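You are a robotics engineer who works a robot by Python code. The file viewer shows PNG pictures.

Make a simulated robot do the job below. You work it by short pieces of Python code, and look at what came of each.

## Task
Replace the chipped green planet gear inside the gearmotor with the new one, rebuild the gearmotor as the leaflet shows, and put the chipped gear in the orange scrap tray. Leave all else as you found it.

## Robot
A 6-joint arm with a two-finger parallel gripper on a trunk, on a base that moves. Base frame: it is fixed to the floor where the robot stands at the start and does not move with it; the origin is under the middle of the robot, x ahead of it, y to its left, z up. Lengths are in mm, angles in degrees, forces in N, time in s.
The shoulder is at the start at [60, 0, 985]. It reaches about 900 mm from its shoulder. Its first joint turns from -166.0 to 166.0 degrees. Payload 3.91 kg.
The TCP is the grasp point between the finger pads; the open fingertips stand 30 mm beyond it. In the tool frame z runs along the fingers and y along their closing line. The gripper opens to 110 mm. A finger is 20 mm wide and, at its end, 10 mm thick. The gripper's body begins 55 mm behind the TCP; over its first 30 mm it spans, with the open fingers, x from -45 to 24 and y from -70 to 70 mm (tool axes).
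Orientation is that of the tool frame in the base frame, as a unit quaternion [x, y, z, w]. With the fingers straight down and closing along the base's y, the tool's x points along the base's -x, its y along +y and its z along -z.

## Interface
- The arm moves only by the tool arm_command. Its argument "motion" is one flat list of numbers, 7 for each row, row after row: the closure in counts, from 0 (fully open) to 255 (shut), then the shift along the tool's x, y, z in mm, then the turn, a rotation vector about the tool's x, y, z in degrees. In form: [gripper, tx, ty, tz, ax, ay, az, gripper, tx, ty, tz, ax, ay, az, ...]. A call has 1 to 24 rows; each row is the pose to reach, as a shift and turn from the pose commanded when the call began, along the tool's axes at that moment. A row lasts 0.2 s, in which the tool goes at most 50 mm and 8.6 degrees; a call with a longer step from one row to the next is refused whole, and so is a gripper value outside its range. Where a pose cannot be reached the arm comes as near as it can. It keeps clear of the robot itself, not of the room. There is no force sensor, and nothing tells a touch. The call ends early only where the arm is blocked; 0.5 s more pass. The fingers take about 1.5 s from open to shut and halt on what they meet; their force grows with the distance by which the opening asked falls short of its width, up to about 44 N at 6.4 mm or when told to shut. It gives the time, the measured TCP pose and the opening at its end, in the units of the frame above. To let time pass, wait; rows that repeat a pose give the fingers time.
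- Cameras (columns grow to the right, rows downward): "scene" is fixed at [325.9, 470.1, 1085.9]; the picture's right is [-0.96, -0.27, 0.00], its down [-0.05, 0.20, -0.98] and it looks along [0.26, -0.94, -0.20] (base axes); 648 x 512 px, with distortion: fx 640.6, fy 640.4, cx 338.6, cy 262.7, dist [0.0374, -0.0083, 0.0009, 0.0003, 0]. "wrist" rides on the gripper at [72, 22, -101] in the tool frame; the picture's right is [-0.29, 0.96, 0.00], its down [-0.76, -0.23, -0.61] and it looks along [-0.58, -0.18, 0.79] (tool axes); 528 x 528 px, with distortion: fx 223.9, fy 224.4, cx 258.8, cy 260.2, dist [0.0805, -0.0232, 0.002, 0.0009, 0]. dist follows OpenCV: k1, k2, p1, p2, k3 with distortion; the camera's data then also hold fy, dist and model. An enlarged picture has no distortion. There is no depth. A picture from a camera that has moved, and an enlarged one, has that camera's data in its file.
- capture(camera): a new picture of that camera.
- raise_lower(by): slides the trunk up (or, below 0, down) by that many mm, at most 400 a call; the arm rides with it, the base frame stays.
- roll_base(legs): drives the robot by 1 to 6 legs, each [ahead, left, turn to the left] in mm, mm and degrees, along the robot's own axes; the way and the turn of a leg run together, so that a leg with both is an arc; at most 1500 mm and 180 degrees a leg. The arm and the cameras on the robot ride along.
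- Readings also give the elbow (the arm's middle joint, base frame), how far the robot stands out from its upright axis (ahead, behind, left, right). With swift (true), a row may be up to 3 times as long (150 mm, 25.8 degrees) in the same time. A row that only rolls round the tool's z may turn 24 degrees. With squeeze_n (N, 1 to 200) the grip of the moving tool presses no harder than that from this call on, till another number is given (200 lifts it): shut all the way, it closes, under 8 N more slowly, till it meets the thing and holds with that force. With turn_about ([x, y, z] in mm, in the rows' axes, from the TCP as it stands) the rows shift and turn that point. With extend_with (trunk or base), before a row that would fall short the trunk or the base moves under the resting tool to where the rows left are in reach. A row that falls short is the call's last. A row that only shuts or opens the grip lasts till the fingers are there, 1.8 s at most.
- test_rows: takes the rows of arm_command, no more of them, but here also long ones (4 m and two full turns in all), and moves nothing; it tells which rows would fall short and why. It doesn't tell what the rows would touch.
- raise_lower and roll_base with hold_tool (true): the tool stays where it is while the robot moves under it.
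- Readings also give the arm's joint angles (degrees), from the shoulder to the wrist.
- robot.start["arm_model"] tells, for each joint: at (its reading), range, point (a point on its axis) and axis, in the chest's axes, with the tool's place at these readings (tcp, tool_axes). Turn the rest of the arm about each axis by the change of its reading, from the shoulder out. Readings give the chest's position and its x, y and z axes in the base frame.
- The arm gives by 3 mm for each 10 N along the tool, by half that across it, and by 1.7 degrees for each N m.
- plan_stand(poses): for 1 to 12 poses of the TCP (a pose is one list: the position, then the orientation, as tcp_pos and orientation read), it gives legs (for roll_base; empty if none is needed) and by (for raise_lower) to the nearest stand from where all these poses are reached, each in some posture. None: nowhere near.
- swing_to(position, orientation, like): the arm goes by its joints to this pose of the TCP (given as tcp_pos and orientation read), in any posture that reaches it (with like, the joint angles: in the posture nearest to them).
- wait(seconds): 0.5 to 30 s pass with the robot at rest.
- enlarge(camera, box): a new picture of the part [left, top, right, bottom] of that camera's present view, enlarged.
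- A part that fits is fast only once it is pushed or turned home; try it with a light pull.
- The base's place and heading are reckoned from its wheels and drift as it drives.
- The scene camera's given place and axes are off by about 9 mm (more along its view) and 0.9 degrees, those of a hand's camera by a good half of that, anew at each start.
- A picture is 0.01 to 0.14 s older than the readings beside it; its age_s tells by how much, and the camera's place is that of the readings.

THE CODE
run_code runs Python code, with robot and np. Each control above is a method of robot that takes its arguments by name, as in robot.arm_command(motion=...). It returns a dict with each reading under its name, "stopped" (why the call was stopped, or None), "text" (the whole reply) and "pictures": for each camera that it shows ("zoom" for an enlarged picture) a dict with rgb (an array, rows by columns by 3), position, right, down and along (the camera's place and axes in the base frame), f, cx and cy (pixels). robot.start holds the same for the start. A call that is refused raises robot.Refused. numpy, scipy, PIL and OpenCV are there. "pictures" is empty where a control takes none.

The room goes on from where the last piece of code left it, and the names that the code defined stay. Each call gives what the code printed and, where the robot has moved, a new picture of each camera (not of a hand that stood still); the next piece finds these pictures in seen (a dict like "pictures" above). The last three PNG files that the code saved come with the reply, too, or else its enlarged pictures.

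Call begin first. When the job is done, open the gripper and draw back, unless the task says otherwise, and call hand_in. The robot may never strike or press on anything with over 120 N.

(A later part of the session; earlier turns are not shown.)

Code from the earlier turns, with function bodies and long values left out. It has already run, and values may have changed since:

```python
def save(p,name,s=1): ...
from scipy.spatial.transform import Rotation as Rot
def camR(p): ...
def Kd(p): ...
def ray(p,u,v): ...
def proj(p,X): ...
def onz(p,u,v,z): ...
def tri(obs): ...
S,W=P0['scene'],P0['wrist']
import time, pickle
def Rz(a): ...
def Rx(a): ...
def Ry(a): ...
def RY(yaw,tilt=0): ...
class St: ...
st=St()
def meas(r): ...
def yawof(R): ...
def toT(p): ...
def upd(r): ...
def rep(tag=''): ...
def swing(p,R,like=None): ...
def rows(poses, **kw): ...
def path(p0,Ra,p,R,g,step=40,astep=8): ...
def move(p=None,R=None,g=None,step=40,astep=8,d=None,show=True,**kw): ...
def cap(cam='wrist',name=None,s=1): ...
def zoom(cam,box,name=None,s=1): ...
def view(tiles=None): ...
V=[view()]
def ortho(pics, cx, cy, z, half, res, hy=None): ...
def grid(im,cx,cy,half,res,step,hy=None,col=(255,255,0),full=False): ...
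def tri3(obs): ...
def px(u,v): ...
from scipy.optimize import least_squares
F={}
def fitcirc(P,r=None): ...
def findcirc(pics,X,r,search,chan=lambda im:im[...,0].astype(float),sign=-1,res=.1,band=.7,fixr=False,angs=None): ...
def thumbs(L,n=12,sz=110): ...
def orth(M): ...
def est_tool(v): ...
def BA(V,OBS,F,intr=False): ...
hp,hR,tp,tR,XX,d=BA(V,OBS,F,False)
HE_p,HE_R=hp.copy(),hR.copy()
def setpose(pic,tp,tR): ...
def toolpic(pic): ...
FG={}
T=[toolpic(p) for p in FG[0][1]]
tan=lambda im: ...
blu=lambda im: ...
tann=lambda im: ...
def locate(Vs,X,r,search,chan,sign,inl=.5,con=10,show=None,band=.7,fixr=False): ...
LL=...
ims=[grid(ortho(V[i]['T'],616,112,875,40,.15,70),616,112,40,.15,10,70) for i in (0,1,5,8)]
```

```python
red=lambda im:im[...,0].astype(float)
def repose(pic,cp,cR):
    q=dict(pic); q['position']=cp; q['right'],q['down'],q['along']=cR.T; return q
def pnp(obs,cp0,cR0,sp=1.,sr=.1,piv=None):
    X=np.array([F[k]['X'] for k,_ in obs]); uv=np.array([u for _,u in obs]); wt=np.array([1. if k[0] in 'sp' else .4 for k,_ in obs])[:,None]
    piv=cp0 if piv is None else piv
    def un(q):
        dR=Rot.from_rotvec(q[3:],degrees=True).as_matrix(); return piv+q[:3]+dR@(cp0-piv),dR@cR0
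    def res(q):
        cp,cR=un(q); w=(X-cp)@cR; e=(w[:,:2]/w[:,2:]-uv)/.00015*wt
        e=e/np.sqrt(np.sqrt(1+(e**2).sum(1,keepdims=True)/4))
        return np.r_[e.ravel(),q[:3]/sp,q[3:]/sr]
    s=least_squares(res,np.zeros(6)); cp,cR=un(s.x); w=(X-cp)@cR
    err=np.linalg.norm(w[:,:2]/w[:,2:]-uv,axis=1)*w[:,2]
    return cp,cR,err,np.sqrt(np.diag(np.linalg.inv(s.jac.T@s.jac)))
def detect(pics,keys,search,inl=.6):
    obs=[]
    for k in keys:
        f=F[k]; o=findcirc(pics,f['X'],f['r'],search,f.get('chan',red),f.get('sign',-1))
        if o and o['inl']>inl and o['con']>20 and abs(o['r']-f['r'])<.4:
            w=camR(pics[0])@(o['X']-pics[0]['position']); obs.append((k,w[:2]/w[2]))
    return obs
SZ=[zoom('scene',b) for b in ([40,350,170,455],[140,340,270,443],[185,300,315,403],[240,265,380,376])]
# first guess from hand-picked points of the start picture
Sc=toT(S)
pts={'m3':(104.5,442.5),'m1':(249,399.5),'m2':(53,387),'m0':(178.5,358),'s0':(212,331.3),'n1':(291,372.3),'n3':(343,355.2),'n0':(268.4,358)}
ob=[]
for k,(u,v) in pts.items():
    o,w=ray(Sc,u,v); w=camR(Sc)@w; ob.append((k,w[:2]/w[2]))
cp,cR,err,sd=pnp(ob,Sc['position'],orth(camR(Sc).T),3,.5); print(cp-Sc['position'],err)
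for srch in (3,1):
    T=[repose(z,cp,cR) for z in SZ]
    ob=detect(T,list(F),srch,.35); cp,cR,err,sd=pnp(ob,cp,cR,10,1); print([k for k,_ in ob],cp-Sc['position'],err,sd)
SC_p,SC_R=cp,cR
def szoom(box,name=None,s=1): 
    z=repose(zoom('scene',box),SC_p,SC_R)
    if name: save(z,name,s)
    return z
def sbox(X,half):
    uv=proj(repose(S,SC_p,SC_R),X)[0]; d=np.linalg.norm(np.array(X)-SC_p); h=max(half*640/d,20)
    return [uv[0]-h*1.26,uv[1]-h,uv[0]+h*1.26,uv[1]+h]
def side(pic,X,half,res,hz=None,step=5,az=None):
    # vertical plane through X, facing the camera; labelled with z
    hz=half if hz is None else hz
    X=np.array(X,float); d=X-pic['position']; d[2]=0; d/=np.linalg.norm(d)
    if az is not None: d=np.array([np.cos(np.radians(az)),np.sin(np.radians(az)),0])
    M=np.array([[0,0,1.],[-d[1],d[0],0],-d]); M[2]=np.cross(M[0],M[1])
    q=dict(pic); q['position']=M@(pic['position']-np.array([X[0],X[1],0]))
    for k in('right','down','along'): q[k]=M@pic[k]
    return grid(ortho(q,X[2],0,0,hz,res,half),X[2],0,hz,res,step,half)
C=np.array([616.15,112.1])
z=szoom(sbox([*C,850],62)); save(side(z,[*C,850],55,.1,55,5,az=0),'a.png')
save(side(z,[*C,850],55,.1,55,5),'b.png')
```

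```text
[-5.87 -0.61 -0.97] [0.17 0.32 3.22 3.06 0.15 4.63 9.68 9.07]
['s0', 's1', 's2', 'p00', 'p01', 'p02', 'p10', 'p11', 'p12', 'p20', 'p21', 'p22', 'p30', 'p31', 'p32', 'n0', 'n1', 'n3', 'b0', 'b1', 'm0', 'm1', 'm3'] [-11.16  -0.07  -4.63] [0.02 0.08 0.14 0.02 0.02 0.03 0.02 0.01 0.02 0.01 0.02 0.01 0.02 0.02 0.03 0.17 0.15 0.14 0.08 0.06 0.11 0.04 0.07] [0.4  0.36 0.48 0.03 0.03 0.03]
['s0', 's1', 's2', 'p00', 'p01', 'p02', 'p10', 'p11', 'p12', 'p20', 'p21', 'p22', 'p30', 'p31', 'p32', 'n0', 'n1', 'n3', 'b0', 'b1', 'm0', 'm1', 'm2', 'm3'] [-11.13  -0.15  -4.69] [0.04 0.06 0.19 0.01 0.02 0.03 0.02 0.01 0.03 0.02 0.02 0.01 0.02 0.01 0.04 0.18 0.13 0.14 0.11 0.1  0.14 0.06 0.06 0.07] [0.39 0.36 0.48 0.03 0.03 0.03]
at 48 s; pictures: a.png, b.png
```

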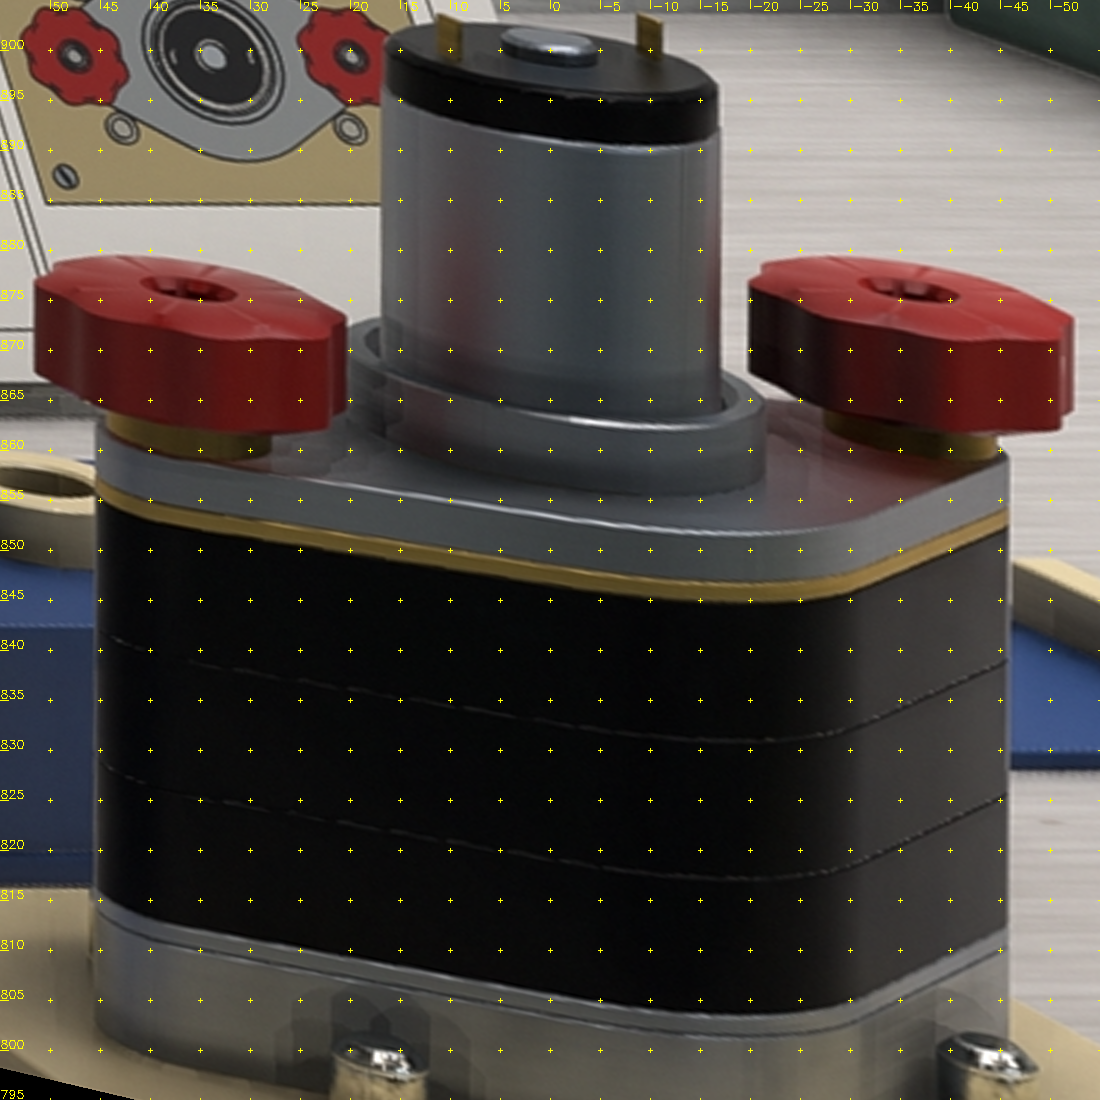

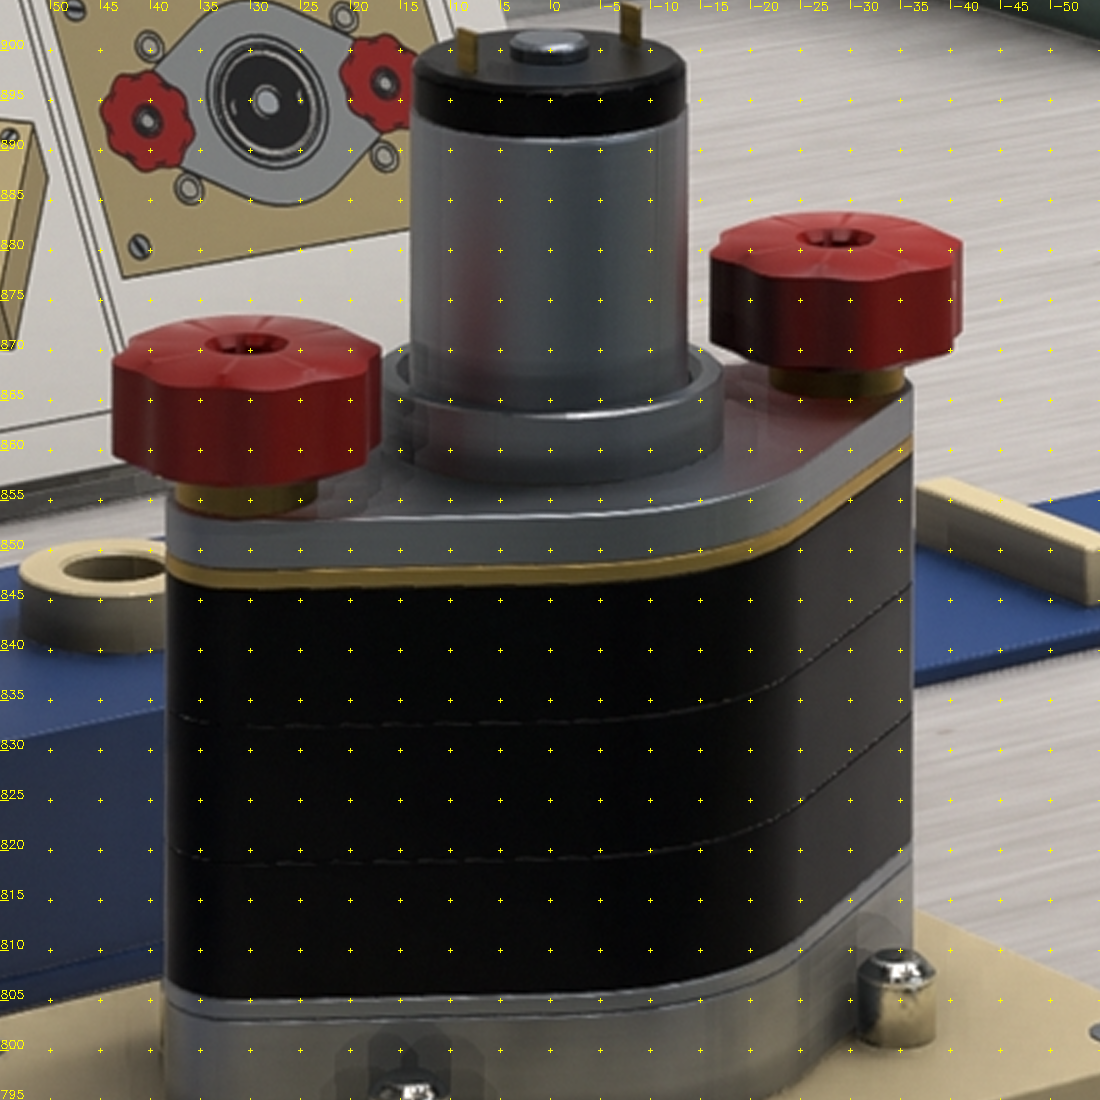

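```python
TILES=[[x,y,x+186,y+186] for y in(0,171) for x in(0,171,342)]
st.bias=np.zeros(3)
def loc(show=True,search=2.5,skip=(),alltiles=False):
    c=cap(); v={'cap':c,'mp':st.mp,'mR':st.mR}; p0,Rq=est_tool(v); p0=(p0+st.p)/2
    cg=setpose(c,p0,Rq); keys=[k for k in F if k not in skip]
    X=np.array([F[k]['X'] for k in keys]); cc=(X-cg['position'])@camR(cg).T; uv=proj(cg,X)
    vis=(cc[:,2]>30)&(np.hypot(cc[:,0],cc[:,1])<1.6*cc[:,2])&(uv[:,0]>6)&(uv[:,0]<522)&(uv[:,1]>6)&(uv[:,1]<360-uv[:,0]*.19)
    keys=[k for k,b in zip(keys,vis) if b]; uv=uv[vis]
    raw=[zoom('wrist',b) for b in TILES if alltiles or ((uv[:,0]>b[0]-4)&(uv[:,0]<b[2]+4)&(uv[:,1]>b[1]-4)&(uv[:,1]<b[3]+4)).any()]
    T=[setpose(t,p0,Rq) for t in raw]
    ob=detect(T,keys,search)
    cp0,cR0=p0+Rq@HE_p,Rq@HE_R
    while True:
        if len(ob)==0: print('NO LANDMARKS'); cp,cR,err,sd=cp0,cR0,np.zeros(1),np.ones(6); break
        cp,cR,err,sd=pnp(ob,cp0,cR0,.8,.06,piv=p0+Rq@np.array([0,0,30.]))
        if err.max()<.3 or len(ob)<=2: break
        ob.pop(int(err.argmax()))
    tR=cR@HE_R.T; tp=cp-tR@HE_p
    st.tp,st.tR=tp,tR; st.tip=tp+tR@np.array([0,0,30.])
    st.T=[setpose(t,tp,tR) for t in raw]; st.cap=setpose(c,tp,tR); st.sd=sd; st.ob=ob
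    if show: print(f"loc tip {st.tip} yaw {yawof(tR):.2f} | true-cmd {tp-st.p} rot {Rot.from_matrix(tR@st.R.T).as_rotvec(degrees=True)} n {len(ob)} maxerr {err.max():.2f} sd {sd[:3]} w {st.w}")
    return tp,tR
def wz(X,half,name=None,s=1):
    # enlarged wrist picture round the world point X, with the localised pose
    uv=proj(st.cap,X)[0]; d=(np.array(X)-st.cap['position'])@st.cap['along']; h=max(half*224/d*1.15,30)
    u=np.clip(uv[0],h,528-h); v=np.clip(uv[1],h,528-h)
    z=setpose(zoom('wrist',[u-h,v-h,u+h,v+h]),st.tp,st.tR)
    if name: save(z,name,s)
    return z
def G(w): return float(np.clip(255*(1-w/110.3),0,255))
move([*C,945],0,g=G(42)); t0=time.time(); loc(); print(time.time()-t0,[k for k,_ in st.ob])
robot.wait(seconds=1); loc()
for d in ([.3,0,0],[.3,0,0],[.3,0,0],[-.3,0,0],[-.3,0,0],[-.3,0,0],[0,.3,0],[0,.3,0],[0,-.3,0],[0,-.3,0],[0,0,-.5],[0,0,-.5],[0,0,-2],[0,0,.5],[0,0,.5]):
    move(d=d,show=False); print(d,end=' '); loc()
```

```text
cmd [616.15 112.1  945.  ] yaw 0.0 | meas-cmd [ 0.88 -1.66  0.3 ] rot [-0.    0.36 -0.3 ] w 41.8 stop None t 48.7
loc tip [616.32 110.58 915.56] yaw -0.23 | true-cmd [ 0.31 -1.49  0.56] rot [-0.06  0.27 -0.23] n 18 maxerr 0.08 sd [0.06 0.04 0.06] w 41.8
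4.4026689529418945 ['s2', 'p00', 'p01', 'p10', 'p11', 'p20', 'p21', 'p22', 'p30', 'p31', 'p32', 'n1', 'n3', 'b0', 'b1', 'm0', 'm1', 'm2']
loc tip [616.37 110.61 915.75] yaw -0.24 | true-cmd [ 0.37 -1.45  0.75] rot [-0.08  0.28 -0.24] n 18 maxerr 0.08 sd [0.06 0.04 0.06] w 41.8
[0.3, 0, 0] loc tip [616.35 110.61 915.75] yaw -0.24 | true-cmd [ 0.05 -1.45  0.75] rot [-0.08  0.28 -0.24] n 18 maxerr 0.07 sd [0.06 0.04 0.06] w 41.8
[0.3, 0, 0] loc tip [616.87 111.05 915.24] yaw -0.25 | true-cmd [ 0.27 -1.01  0.24] rot [-0.08  0.29 -0.25] n 18 maxerr 0.11 sd [0.06 0.04 0.06] w 41.8
[0.3, 0, 0] loc tip [616.9  111.08 915.28] yaw -0.24 | true-cmd [-0.01 -0.98  0.28] rot [-0.08  0.28 -0.24] n 18 maxerr 0.07 sd [0.06 0.04 0.06] w 41.8
[-0.3, 0, 0] loc tip [616.67 112.1  914.91] yaw -0.25 | true-cmd [ 0.07  0.04 -0.09] rot [-0.07  0.28 -0.25] n 18 maxerr 0.10 sd [0.06 0.04 0.06] w 41.8
[-0.3, 0, 0] loc tip [616.59 112.13 914.83] yaw -0.24 | true-cmd [ 0.29  0.07 -0.17] rot [-0.08  0.28 -0.24] n 18 maxerr 0.08 sd [0.06 0.04 0.06] w 41.8
[-0.3, 0, 0] loc tip [616.61 112.13 914.85] yaw -0.24 | true-cmd [ 0.61  0.07 -0.15] rot [-0.08  0.29 -0.24] n 18 maxerr 0.07 sd [0.06 0.04 0.06] w 41.8
[0, 0.3, 0] loc tip [616.61 112.13 914.85] yaw -0.24 | true-cmd [ 0.61 -0.23 -0.15] rot [-0.08  0.28 -0.24] n 18 maxerr 0.08 sd [0.06 0.04 0.06] w 41.8
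[0, 0.3, 0] loc tip [615.69 112.32 914.36] yaw -0.25 | true-cmd [-0.3  -0.34 -0.64] rot [-0.08  0.3  -0.25] n 18 maxerr 0.08 sd [0.06 0.04 0.06] w 41.8
[0, -0.3, 0] loc tip [615.72 112.4  914.42] yaw -0.24 | true-cmd [-0.28  0.04 -0.58] rot [-0.07  0.29 -0.24] n 18 maxerr 0.08 sd [0.06 0.04 0.06] w 41.8
[0, -0.3, 0] loc tip [615.75 112.39 914.45] yaw -0.24 | true-cmd [-0.24  0.33 -0.55] rot [-0.07  0.29 -0.24] n 18 maxerr 0.11 sd [0.06 0.04 0.06] w 41.8
[0, 0, -0.5] loc tip [615.76 112.37 914.43] yaw -0.24 | true-cmd [-0.23  0.31 -0.07] rot [-0.07  0.29 -0.24] n 18 maxerr 0.09 sd [0.06 0.04 0.06] w 41.8
[0, 0, -0.5] loc tip [615.67 112.1  914.04] yaw -0.23 | true-cmd [-0.33  0.03  0.04] rot [-0.07  0.29 -0.23] n 18 maxerr 0.07 sd [0.06 0.04 0.06] w 41.8
[0, 0, -2] loc tip [615.47 111.67 912.36] yaw -0.24 | true-cmd [-0.52 -0.39  0.36] rot [-0.08  0.31 -0.24] n 18 maxerr 0.10 sd [0.06 0.04 0.06] w 41.8
[0, 0, 0.5] loc tip [615.47 111.66 912.42] yaw -0.24 | true-cmd [-0.52 -0.4  -0.08] rot [-0.08  0.3  -0.24] n 18 maxerr 0.12 sd [0.06 0.04 0.06] w 41.8
[0, 0, 0.5] loc tip [615.51 111.68 912.5 ] yaw -0.24 | true-cmd [-0.5  -0.38 -0.5 ] rot [-0.08  0.29 -0.24] n 18 maxerr 0.07 sd [0.06 0.04 0.06] w 41.8
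at 55 s; pictures: scene, wrist, 269_zoom.png, 270_zoom.png, 271_zoom.png
```

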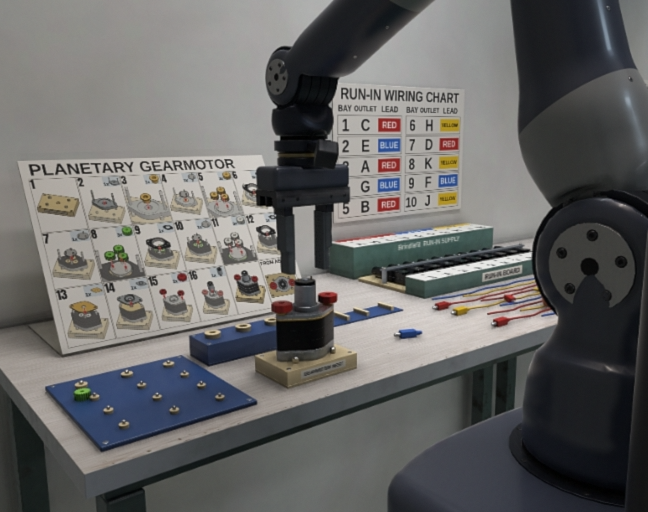

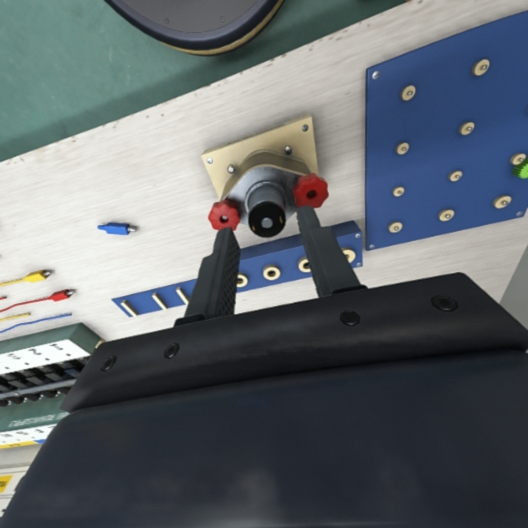

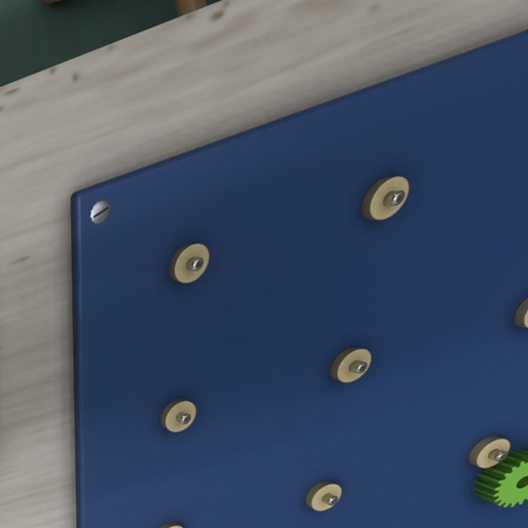

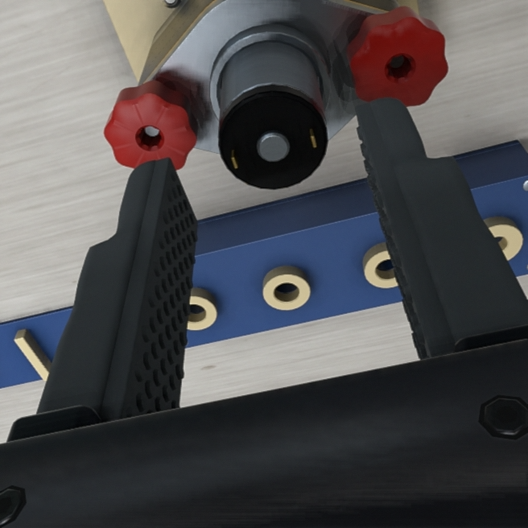

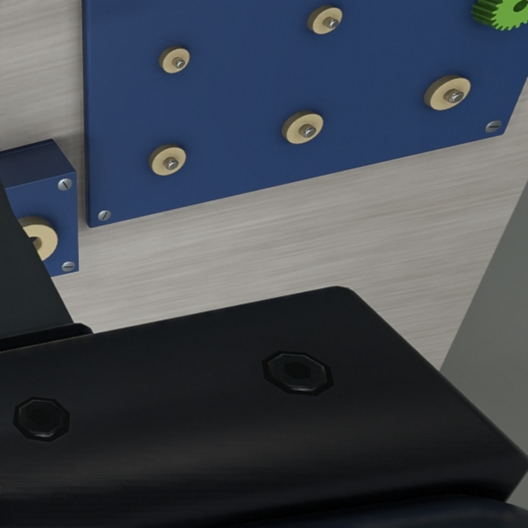

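```python
def tiny(): save(np.zeros((16,16,3),np.uint8),'t.png')
def hold(n=3,g=None,**kw): return rows([(st.p,st.R,st.grip if g is None else g)]*n,**kw)
for step in (20,20,20,2,2,2):
    move([*C,965],show=False); move([*C,945],step=step,show=False); print(step,end=' '); loc()
hold(5); loc()
for i in range(3):
    move(d=[0,0,-3],step=1,show=False); loc()
print(st.r['text'])
tiny()
```

```text
20 loc tip [616.8  110.66 915.5 ] yaw -0.25 | true-cmd [ 0.82 -1.4   0.5 ] rot [-0.09  0.32 -0.25] n 18 maxerr 0.08 sd [0.06 0.04 0.06] w 41.8
20 loc tip [615.36 111.11 914.9 ] yaw -0.24 | true-cmd [-0.63 -0.95 -0.1 ] rot [-0.08  0.32 -0.24] n 18 maxerr 0.10 sd [0.06 0.04 0.06] w 41.8
20 loc tip [613.98 110.72 916.08] yaw -0.24 | true-cmd [-2.01 -1.33  1.08] rot [-0.08  0.3  -0.24] n 18 maxerr 0.10 sd [0.06 0.04 0.06] w 41.8
2 loc tip [615.43 111.95 915.09] yaw -0.24 | true-cmd [-0.56 -0.11  0.09] rot [-0.08  0.29 -0.24] n 18 maxerr 0.10 sd [0.06 0.04 0.06] w 41.8
2 loc tip [615.77 112.6  915.1 ] yaw -0.24 | true-cmd [-0.24  0.54  0.1 ] rot [-0.08  0.28 -0.24] n 18 maxerr 0.08 sd [0.06 0.04 0.06] w 41.8
2 loc tip [616.32 112.54 914.74] yaw -0.25 | true-cmd [ 0.32  0.49 -0.26] rot [-0.08  0.29 -0.25] n 18 maxerr 0.08 sd [0.06 0.04 0.06] w 41.8
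loc tip [616.31 112.53 915.07] yaw -0.24 | true-cmd [0.3  0.47 0.07] rot [-0.08  0.28 -0.24] n 18 maxerr 0.09 sd [0.06 0.04 0.06] w 41.8
loc tip [616.04 112.71 912.2 ] yaw -0.25 | true-cmd [0.05 0.65 0.2 ] rot [-0.09  0.3  -0.25] n 18 maxerr 0.08 sd [0.06 0.04 0.06] w 41.8
loc tip [615.74 112.09 909.58] yaw -0.24 | true-cmd [-0.25  0.03  0.58] rot [-0.08  0.31 -0.24] n 18 maxerr 0.08 sd [0.06 0.04 0.06] w 41.8
loc tip [614.93 111.83 906.14] yaw -0.24 | true-cmd [-1.08 -0.23  0.14] rot [-0.07  0.27 -0.24] n 16 maxerr 0.08 sd [0.06 0.04 0.06] w 41.8
time: 71.1
tcp_pos: [558.9, -283.1, 937.3]
orientation: [0.32, 0.947, 0.0, -0.003]
gripper_width: 41.8
joint angles: [-5.0, 23.5, 0.0, 95.4, 0.0, 61.3, 5.0]
elbow: [323.1, -132.7, 1332.1]
joints allow a turn about the tool's z of: [160.0, -170.0]
trunk travel left (down, up): [-425.0, 165.0]
robot x, y, heading: [177.7, -31.7, -37.7]
stands out: [502.0, 296.0, 296.0, 296.0]
chest position: [176.2, -33.8, 984.8]
chest axes: [[0.7945, -0.6073, -0.0006], [0.6073, 0.7945, -0.0005], [0.0007, 0.0001, 1.0]]
at 71 s; pictures: scene, wrist, t.png
```

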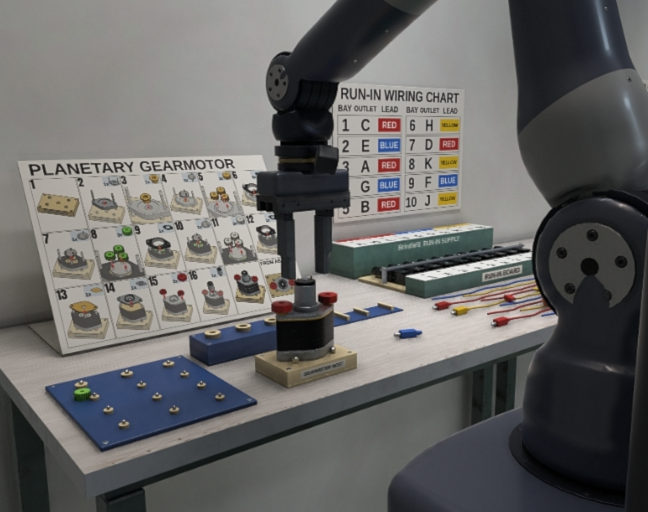

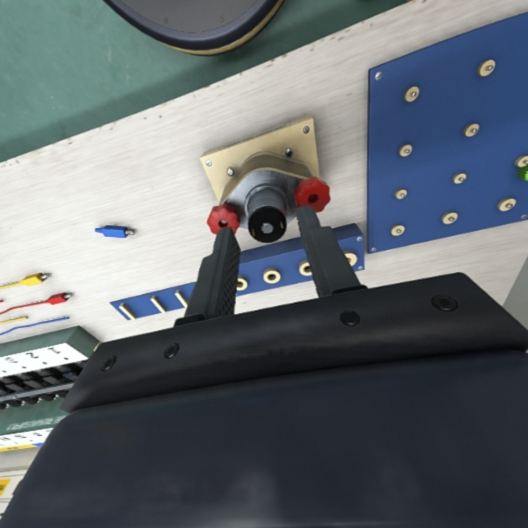

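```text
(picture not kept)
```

```python
def trunk(by):
    r=robot.raise_lower(by=float(by)); upd(r); st.p=st.p+[0,0,by]
    if r['stopped']: print('STOPPED',r['text'])
    return r
loc()
for by in (10,5,-5,-2,-1,-.5,-.5,-6,3):
    r=trunk(by); print(by,r['trunk travel left (down, up)'],r['time'],end=' '); loc()
hold(1); loc()
tiny()
```

```text
loc tip [614.92 111.84 906.14] yaw -0.24 | true-cmd [-1.09 -0.23  0.14] rot [-0.07  0.27 -0.24] n 16 maxerr 0.08 sd [0.06 0.04 0.06] w 41.8
10 [-435.0, 155.0] 71.8 loc tip [614.99 112.05 916.16] yaw -0.24 | true-cmd [-0.99 -0.    0.16] rot [-0.08  0.32 -0.24] n 17 maxerr 0.07 sd [0.06 0.04 0.06] w 41.8
5 [-440.0, 150.0] 72.4 loc tip [614.86 111.65 920.83] yaw -0.24 | true-cmd [-1.13 -0.41 -0.17] rot [-0.08  0.29 -0.24] n 18 maxerr 0.08 sd [0.06 0.05 0.06] w 41.8
-5 [-435.0, 155.0] 73.1 loc tip [615.48 111.57 916.05] yaw -0.23 | true-cmd [-0.54 -0.49  0.05] rot [-0.07  0.25 -0.23] n 18 maxerr 0.07 sd [0.06 0.04 0.06] w 41.8
-2 [-433.0, 157.0] 73.8 loc tip [615.31 112.   914.51] yaw -0.24 | true-cmd [-0.68 -0.06  0.51] rot [-0.08  0.3  -0.24] n 18 maxerr 0.07 sd [0.06 0.04 0.06] w 41.8
-1 [-432.0, 158.0] 74.3 loc tip [615.35 111.63 912.77] yaw -0.24 | true-cmd [-0.66 -0.42 -0.23] rot [-0.08  0.27 -0.24] n 18 maxerr 0.08 sd [0.06 0.04 0.06] w 41.8
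-0.5 [-431.0, 159.0] 74.8 loc tip [615.27 111.6  912.78] yaw -0.24 | true-cmd [-0.73 -0.46  0.28] rot [-0.08  0.28 -0.24] n 18 maxerr 0.08 sd [0.06 0.04 0.06] w 41.8
-0.5 [-431.0, 159.0] 75.2 loc tip [615.27 111.61 912.82] yaw -0.24 | true-cmd [-0.74 -0.45  0.82] rot [-0.08  0.28 -0.24] n 18 maxerr 0.09 sd [0.06 0.04 0.06] w 41.8
-6 [-425.0, 165.0] 76.0 loc tip [614.76 112.29 906.46] yaw -0.24 | true-cmd [-1.25  0.23  0.46] rot [-0.08  0.25 -0.24] n 16 maxerr 0.06 sd [0.06 0.04 0.06] w 41.8
3 [-428.0, 162.0] 76.7 loc tip [614.82 111.95 908.66] yaw -0.24 | true-cmd [-1.19 -0.12 -0.34] rot [-0.07  0.26 -0.24] n 17 maxerr 0.07 sd [0.06 0.04 0.06] w 41.8
loc tip [614.68 111.96 908.74] yaw -0.24 | true-cmd [-1.33 -0.1  -0.26] rot [-0.08  0.27 -0.24] n 18 maxerr 0.08 sd [0.06 0.04 0.06] w 41.8
at 77 s; pictures: scene, wrist, t.png
```

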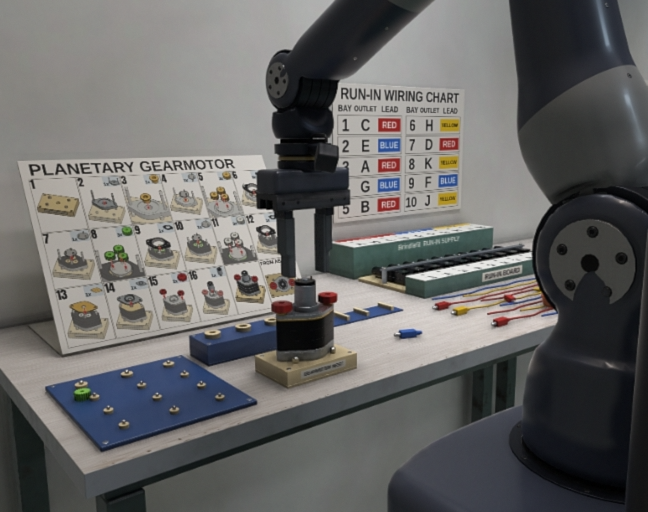

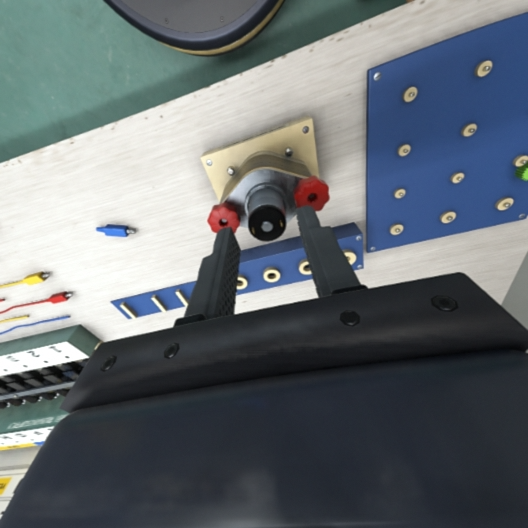

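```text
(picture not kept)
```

```python
def tipof(): return st.p+st.R@np.array([0,0,30.])
def RC(yaw,tilt=0):
    return RY(yaw,tilt)
def servo(tip,R=None,tol=.35,tolz=.5,rtol=.15,n=6,off=None,show=True,fixrot=True,**kw):
    # bring the tool point off (default: mid fingertip) to tip, and the tool to R
    off=np.array([0,0,30.]) if off is None else np.array(off,float); tip=np.array(tip,float)
    if R is None: R=st.want
    elif np.isscalar(R): R=RY(R)
    st.want=R
    for i in range(n+1):
        loc(False,**kw); cur=st.tp+st.tR@off; e=tip-cur; dR=R@st.tR.T; er=Rot.from_matrix(dR).as_rotvec(degrees=True)
        ok=np.hypot(*e[:2])<tol and abs(e[2])<tolz and (not fixrot or np.abs(er).max()<rtol)
        if ok or i==n: break
        Rn=dR@st.R if (fixrot and np.abs(er).max()>=rtol) else st.R
        pn=st.p+st.R@off+e*(1 if np.linalg.norm(e)>1.5 else .85)-Rn@off
        if np.linalg.norm(pn-st.p)<.7: rows([(pn+[0,0,1.2],Rn,st.grip),(pn,Rn,st.grip)])
        else: move(pn,Rn,step=10,show=False)
    if show: print(f"servo it {i} at {cur} err {-e} rot {-er} n {len(st.ob)} sd {st.sd[:3]} true-cmd {st.tp-st.p} w {st.w}")
    return ok
def grip(g,force=None,show=True):
    kw={} if force is None else dict(squeeze_n=force)
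    r=rows([(st.p,st.R,g)]*2,**kw)
    if show: print('grip',st.w)
    return r
servo([*C,905],0)
move(d=[0,0,-24],step=8); servo([*C,881],0)
grip(255,40); loc()
wz([*C,880],45,'a.png',1.5); szoom(sbox([*C,870],55),'b.png',1.3)
```

```text
servo it 6 at [616.22 111.6  905.19] err [ 0.07 -0.5   0.19] rot [-0.01  0.49  0.09] n 16 sd [0.06 0.04 0.06] true-cmd [-1.25 -0.69  1.16] w 41.8
 cmd [617.72 112.3  910.03] yaw -0.1 | meas-cmd [-0.56  0.12 -0.13] rot [0.12 0.08 0.15] w 41.8 stop None t 81.8
servo it 6 at [616.97 111.84 881.02] err [ 0.82 -0.26  0.02] rot [ 0.02 -0.13  0.08] n 15 sd [0.05 0.04 0.05] true-cmd [-0.77 -0.9   0.21] w 41.8
grip 27.0
loc tip [616.87 111.74 880.34] yaw 0.08 | true-cmd [-0.7  -0.8  -0.47] rot [-0.3  -0.01 -0.07] n 16 maxerr 0.12 sd [0.05 0.04 0.05] w 27.0
at 87 s; pictures: scene, wrist, a.png, b.png
```

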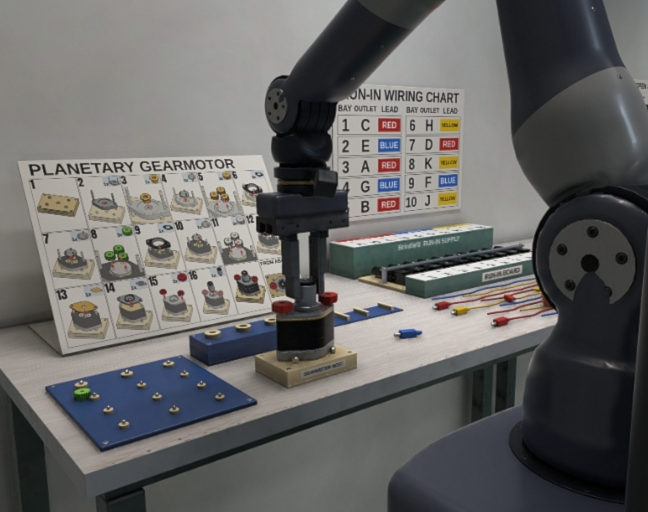

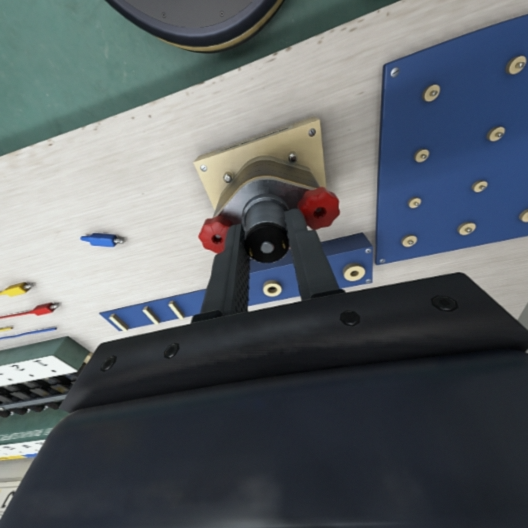

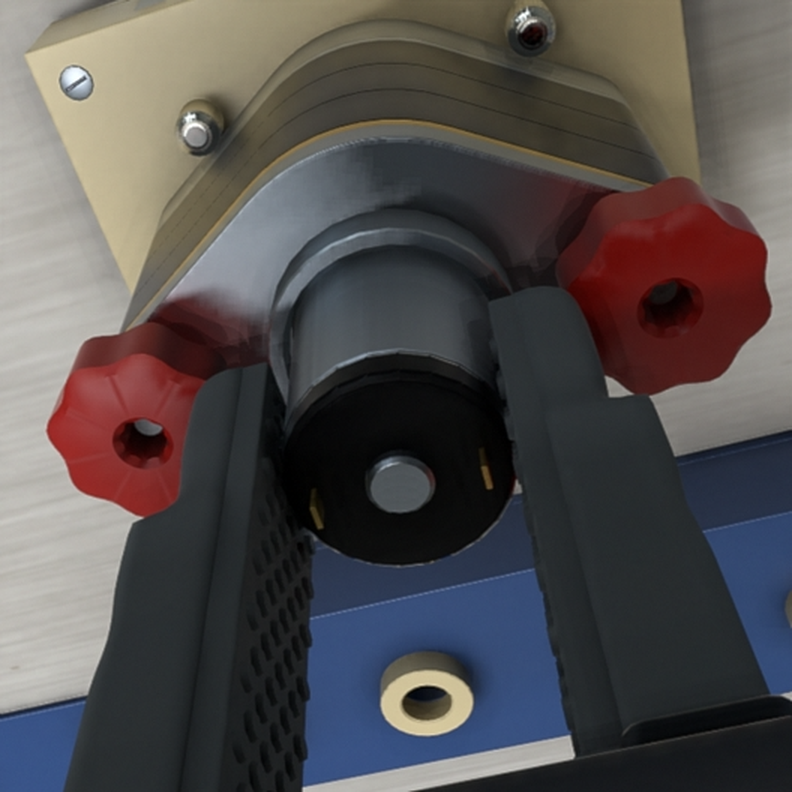

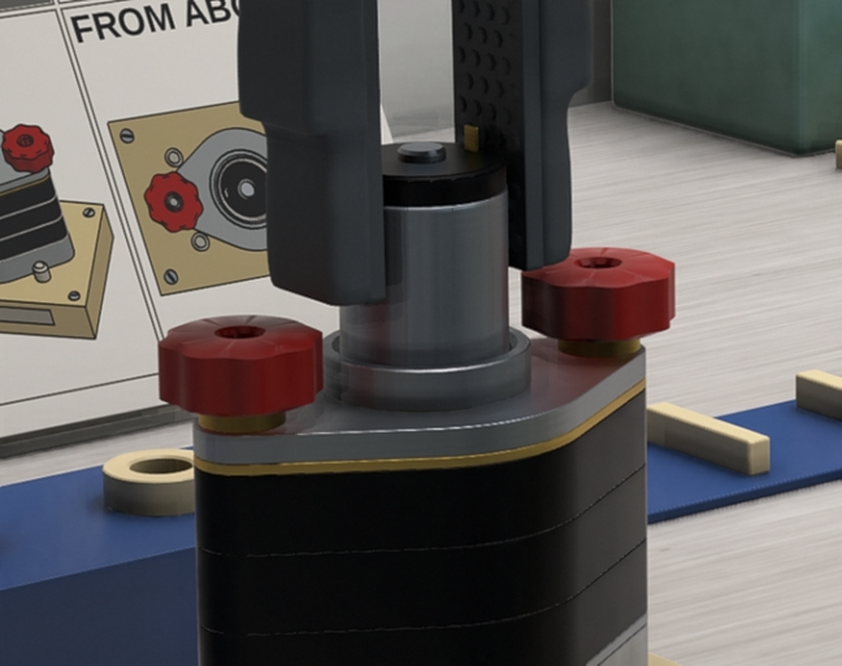

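```python
LOG={}
LOG['motor_pick']=(st.tp.copy(),st.tR.copy())
move(d=[0,0,4],step=1); loc()
z=szoom(sbox([*C,850],62)); save(side(z,[*C,850],45,.12,58,5),'a.png')
```

```text
cmd [617.67 112.73 914.8 ] yaw 0.2 | meas-cmd [ 0.22 -0.13 -3.3 ] rot [-0.27  0.14 -0.2 ] w 27.0 stop None t 87.5
loc tip [616.89 112.29 881.88] yaw 0.08 | true-cmd [-0.64 -0.23 -2.93] rot [-0.32  0.06 -0.07] n 16 maxerr 0.10 sd [0.05 0.04 0.05] w 27.0
at 88 s; pictures: scene, wrist, a.png
```

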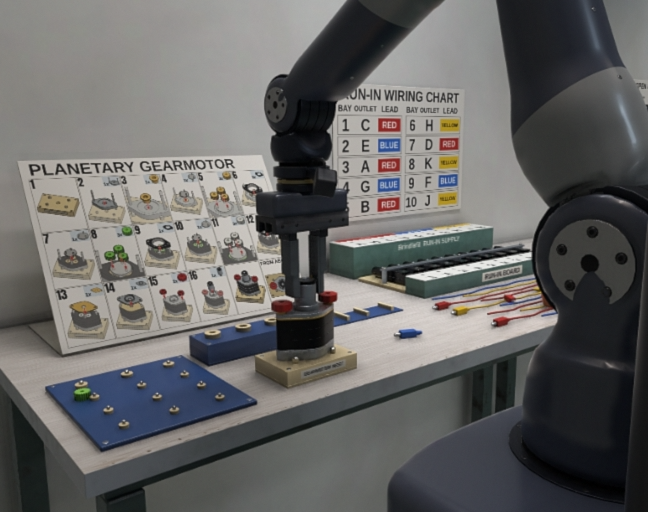

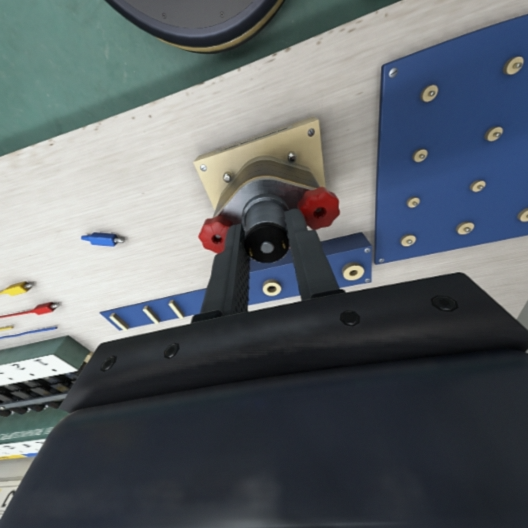

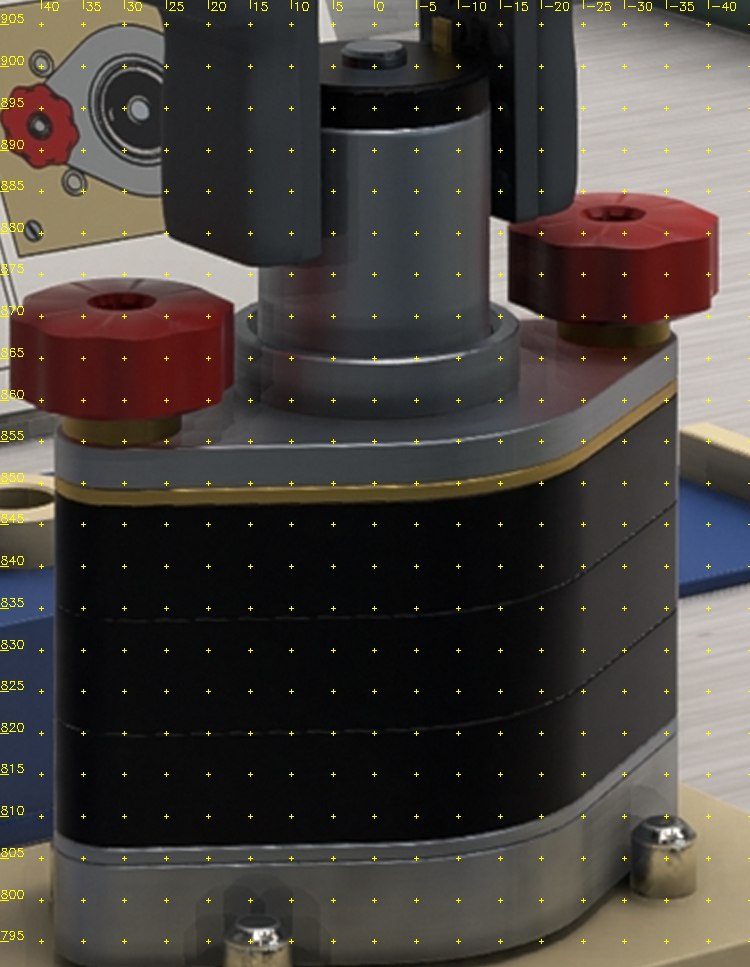

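```python
z0=szoom(sbox([*C,835],62))
move(d=[0,0,2],step=1); loc()
z1=szoom(sbox([*C,835],62))
save(np.hstack([side(SZ and repose(SZ[3],SC_p,SC_R),[*C,835],45,.14,55,5),side(z0,[*C,835],45,.14,55,5),side(z1,[*C,835],45,.14,55,5)]),'a.png')
```

```text
cmd [617.67 112.73 916.8 ] yaw 0.2 | meas-cmd [ 0.29 -0.71 -2.3 ] rot [-0.27  0.14 -0.2 ] w 27.0 stop None t 88.2
loc tip [617.03 111.68 885.05] yaw 0.09 | true-cmd [-0.52 -0.85 -1.76] rot [-0.31  0.02 -0.06] n 16 maxerr 0.10 sd [0.05 0.04 0.05] w 27.0
at 88 s; pictures: scene, wrist, a.png
```

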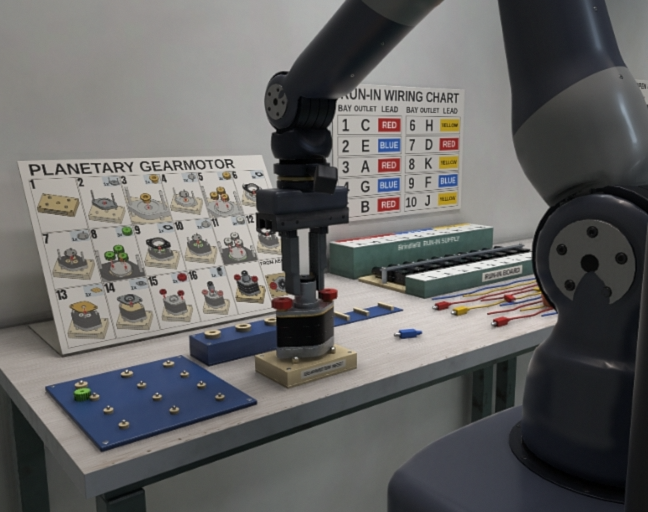

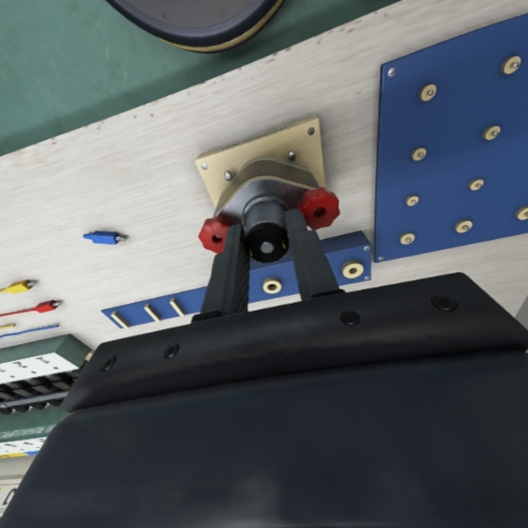

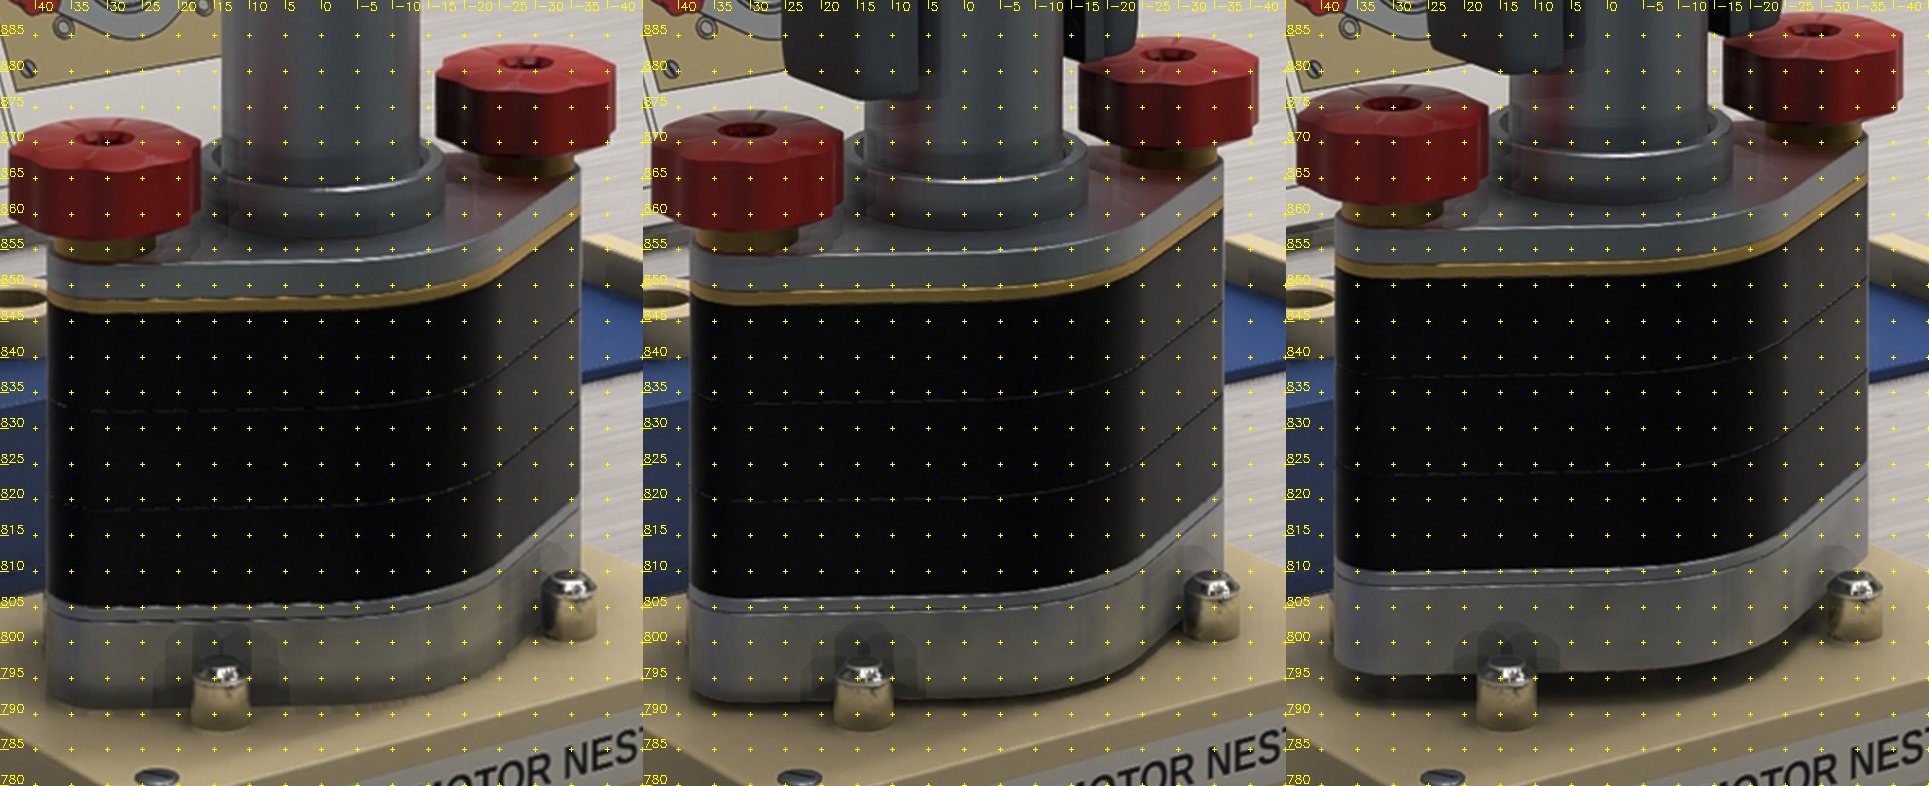

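```python
move(d=[0,0,-6],step=1); loc()
def spin(da,dz=0,astep=6,pivot=None,show=True,**kw):
    # turn about the vertical through pivot (default: the TCP)
    n=int(np.ceil(abs(da)/astep)); piv=st.p.copy() if pivot is None else np.array([pivot[0],pivot[1],st.p[2]])
    ps=[(piv+Rz(da*k/n)@(st.p-piv)+[0,0,dz*k/n],Rz(da*k/n)@st.R,st.grip) for k in range(1,n+1)]
    m=max(1,min(20,int(160/astep)))
    for i in range(0,n,m): r=rows(ps[i:i+m],**kw)
    if show: rep()
    return r
def top(X,half,res=.1,step=5,hy=None):
    z=wz(X,max(half,hy or 0)*1.1); return grid(ortho(z,X[0],X[1],X[2],half,res,hy),X[0],X[1],half,res,step,hy)
ims=[top([*C,899],22,.08)]
grip(255,20)
for i in range(2):
    spin(4,astep=2); loc(); ims.append(top([*C,899],22,.08))
save(np.hstack(ims),'a.png')
wz([*C,850],60,'b.png',1.5)
```

```text
cmd [617.67 112.73 910.8 ] yaw 0.2 | meas-cmd [-0.18  0.07 -0.2 ] rot [-0.27  0.14 -0.2 ] w 27.0 stop None t 89.5
loc tip [616.54 112.29 880.41] yaw 0.07 | true-cmd [-1.02 -0.23 -0.4 ] rot [-0.32  0.01 -0.08] n 16 maxerr 0.12 sd [0.05 0.04 0.05] w 27.0
grip 27.4
 cmd [617.67 112.73 910.8 ] yaw 4.2 | meas-cmd [ 0.32  0.07 -0.3 ] rot [-0.19 -0.08 -0.72] w 27.4 stop None t 90.7
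loc tip [617.01 112.34 880.37] yaw 3.31 | true-cmd [-0.58 -0.24 -0.44] rot [-0.18 -0.07 -0.84] n 17 maxerr 0.10 sd [0.04 0.03 0.05] w 27.4
 cmd [617.67 112.73 910.8 ] yaw 8.2 | meas-cmd [ 0.46  0.05 -0.3 ] rot [-0.13 -0.18 -0.55] w 27.4 stop None t 91.6
loc tip [617.19 112.42 880.35] yaw 7.74 | true-cmd [-0.46 -0.21 -0.46] rot [-0.07 -0.15 -0.41] n 18 maxerr 0.13 sd [0.04 0.04 0.05] w 27.4
at 92 s; pictures: scene, wrist, a.png, b.png
```

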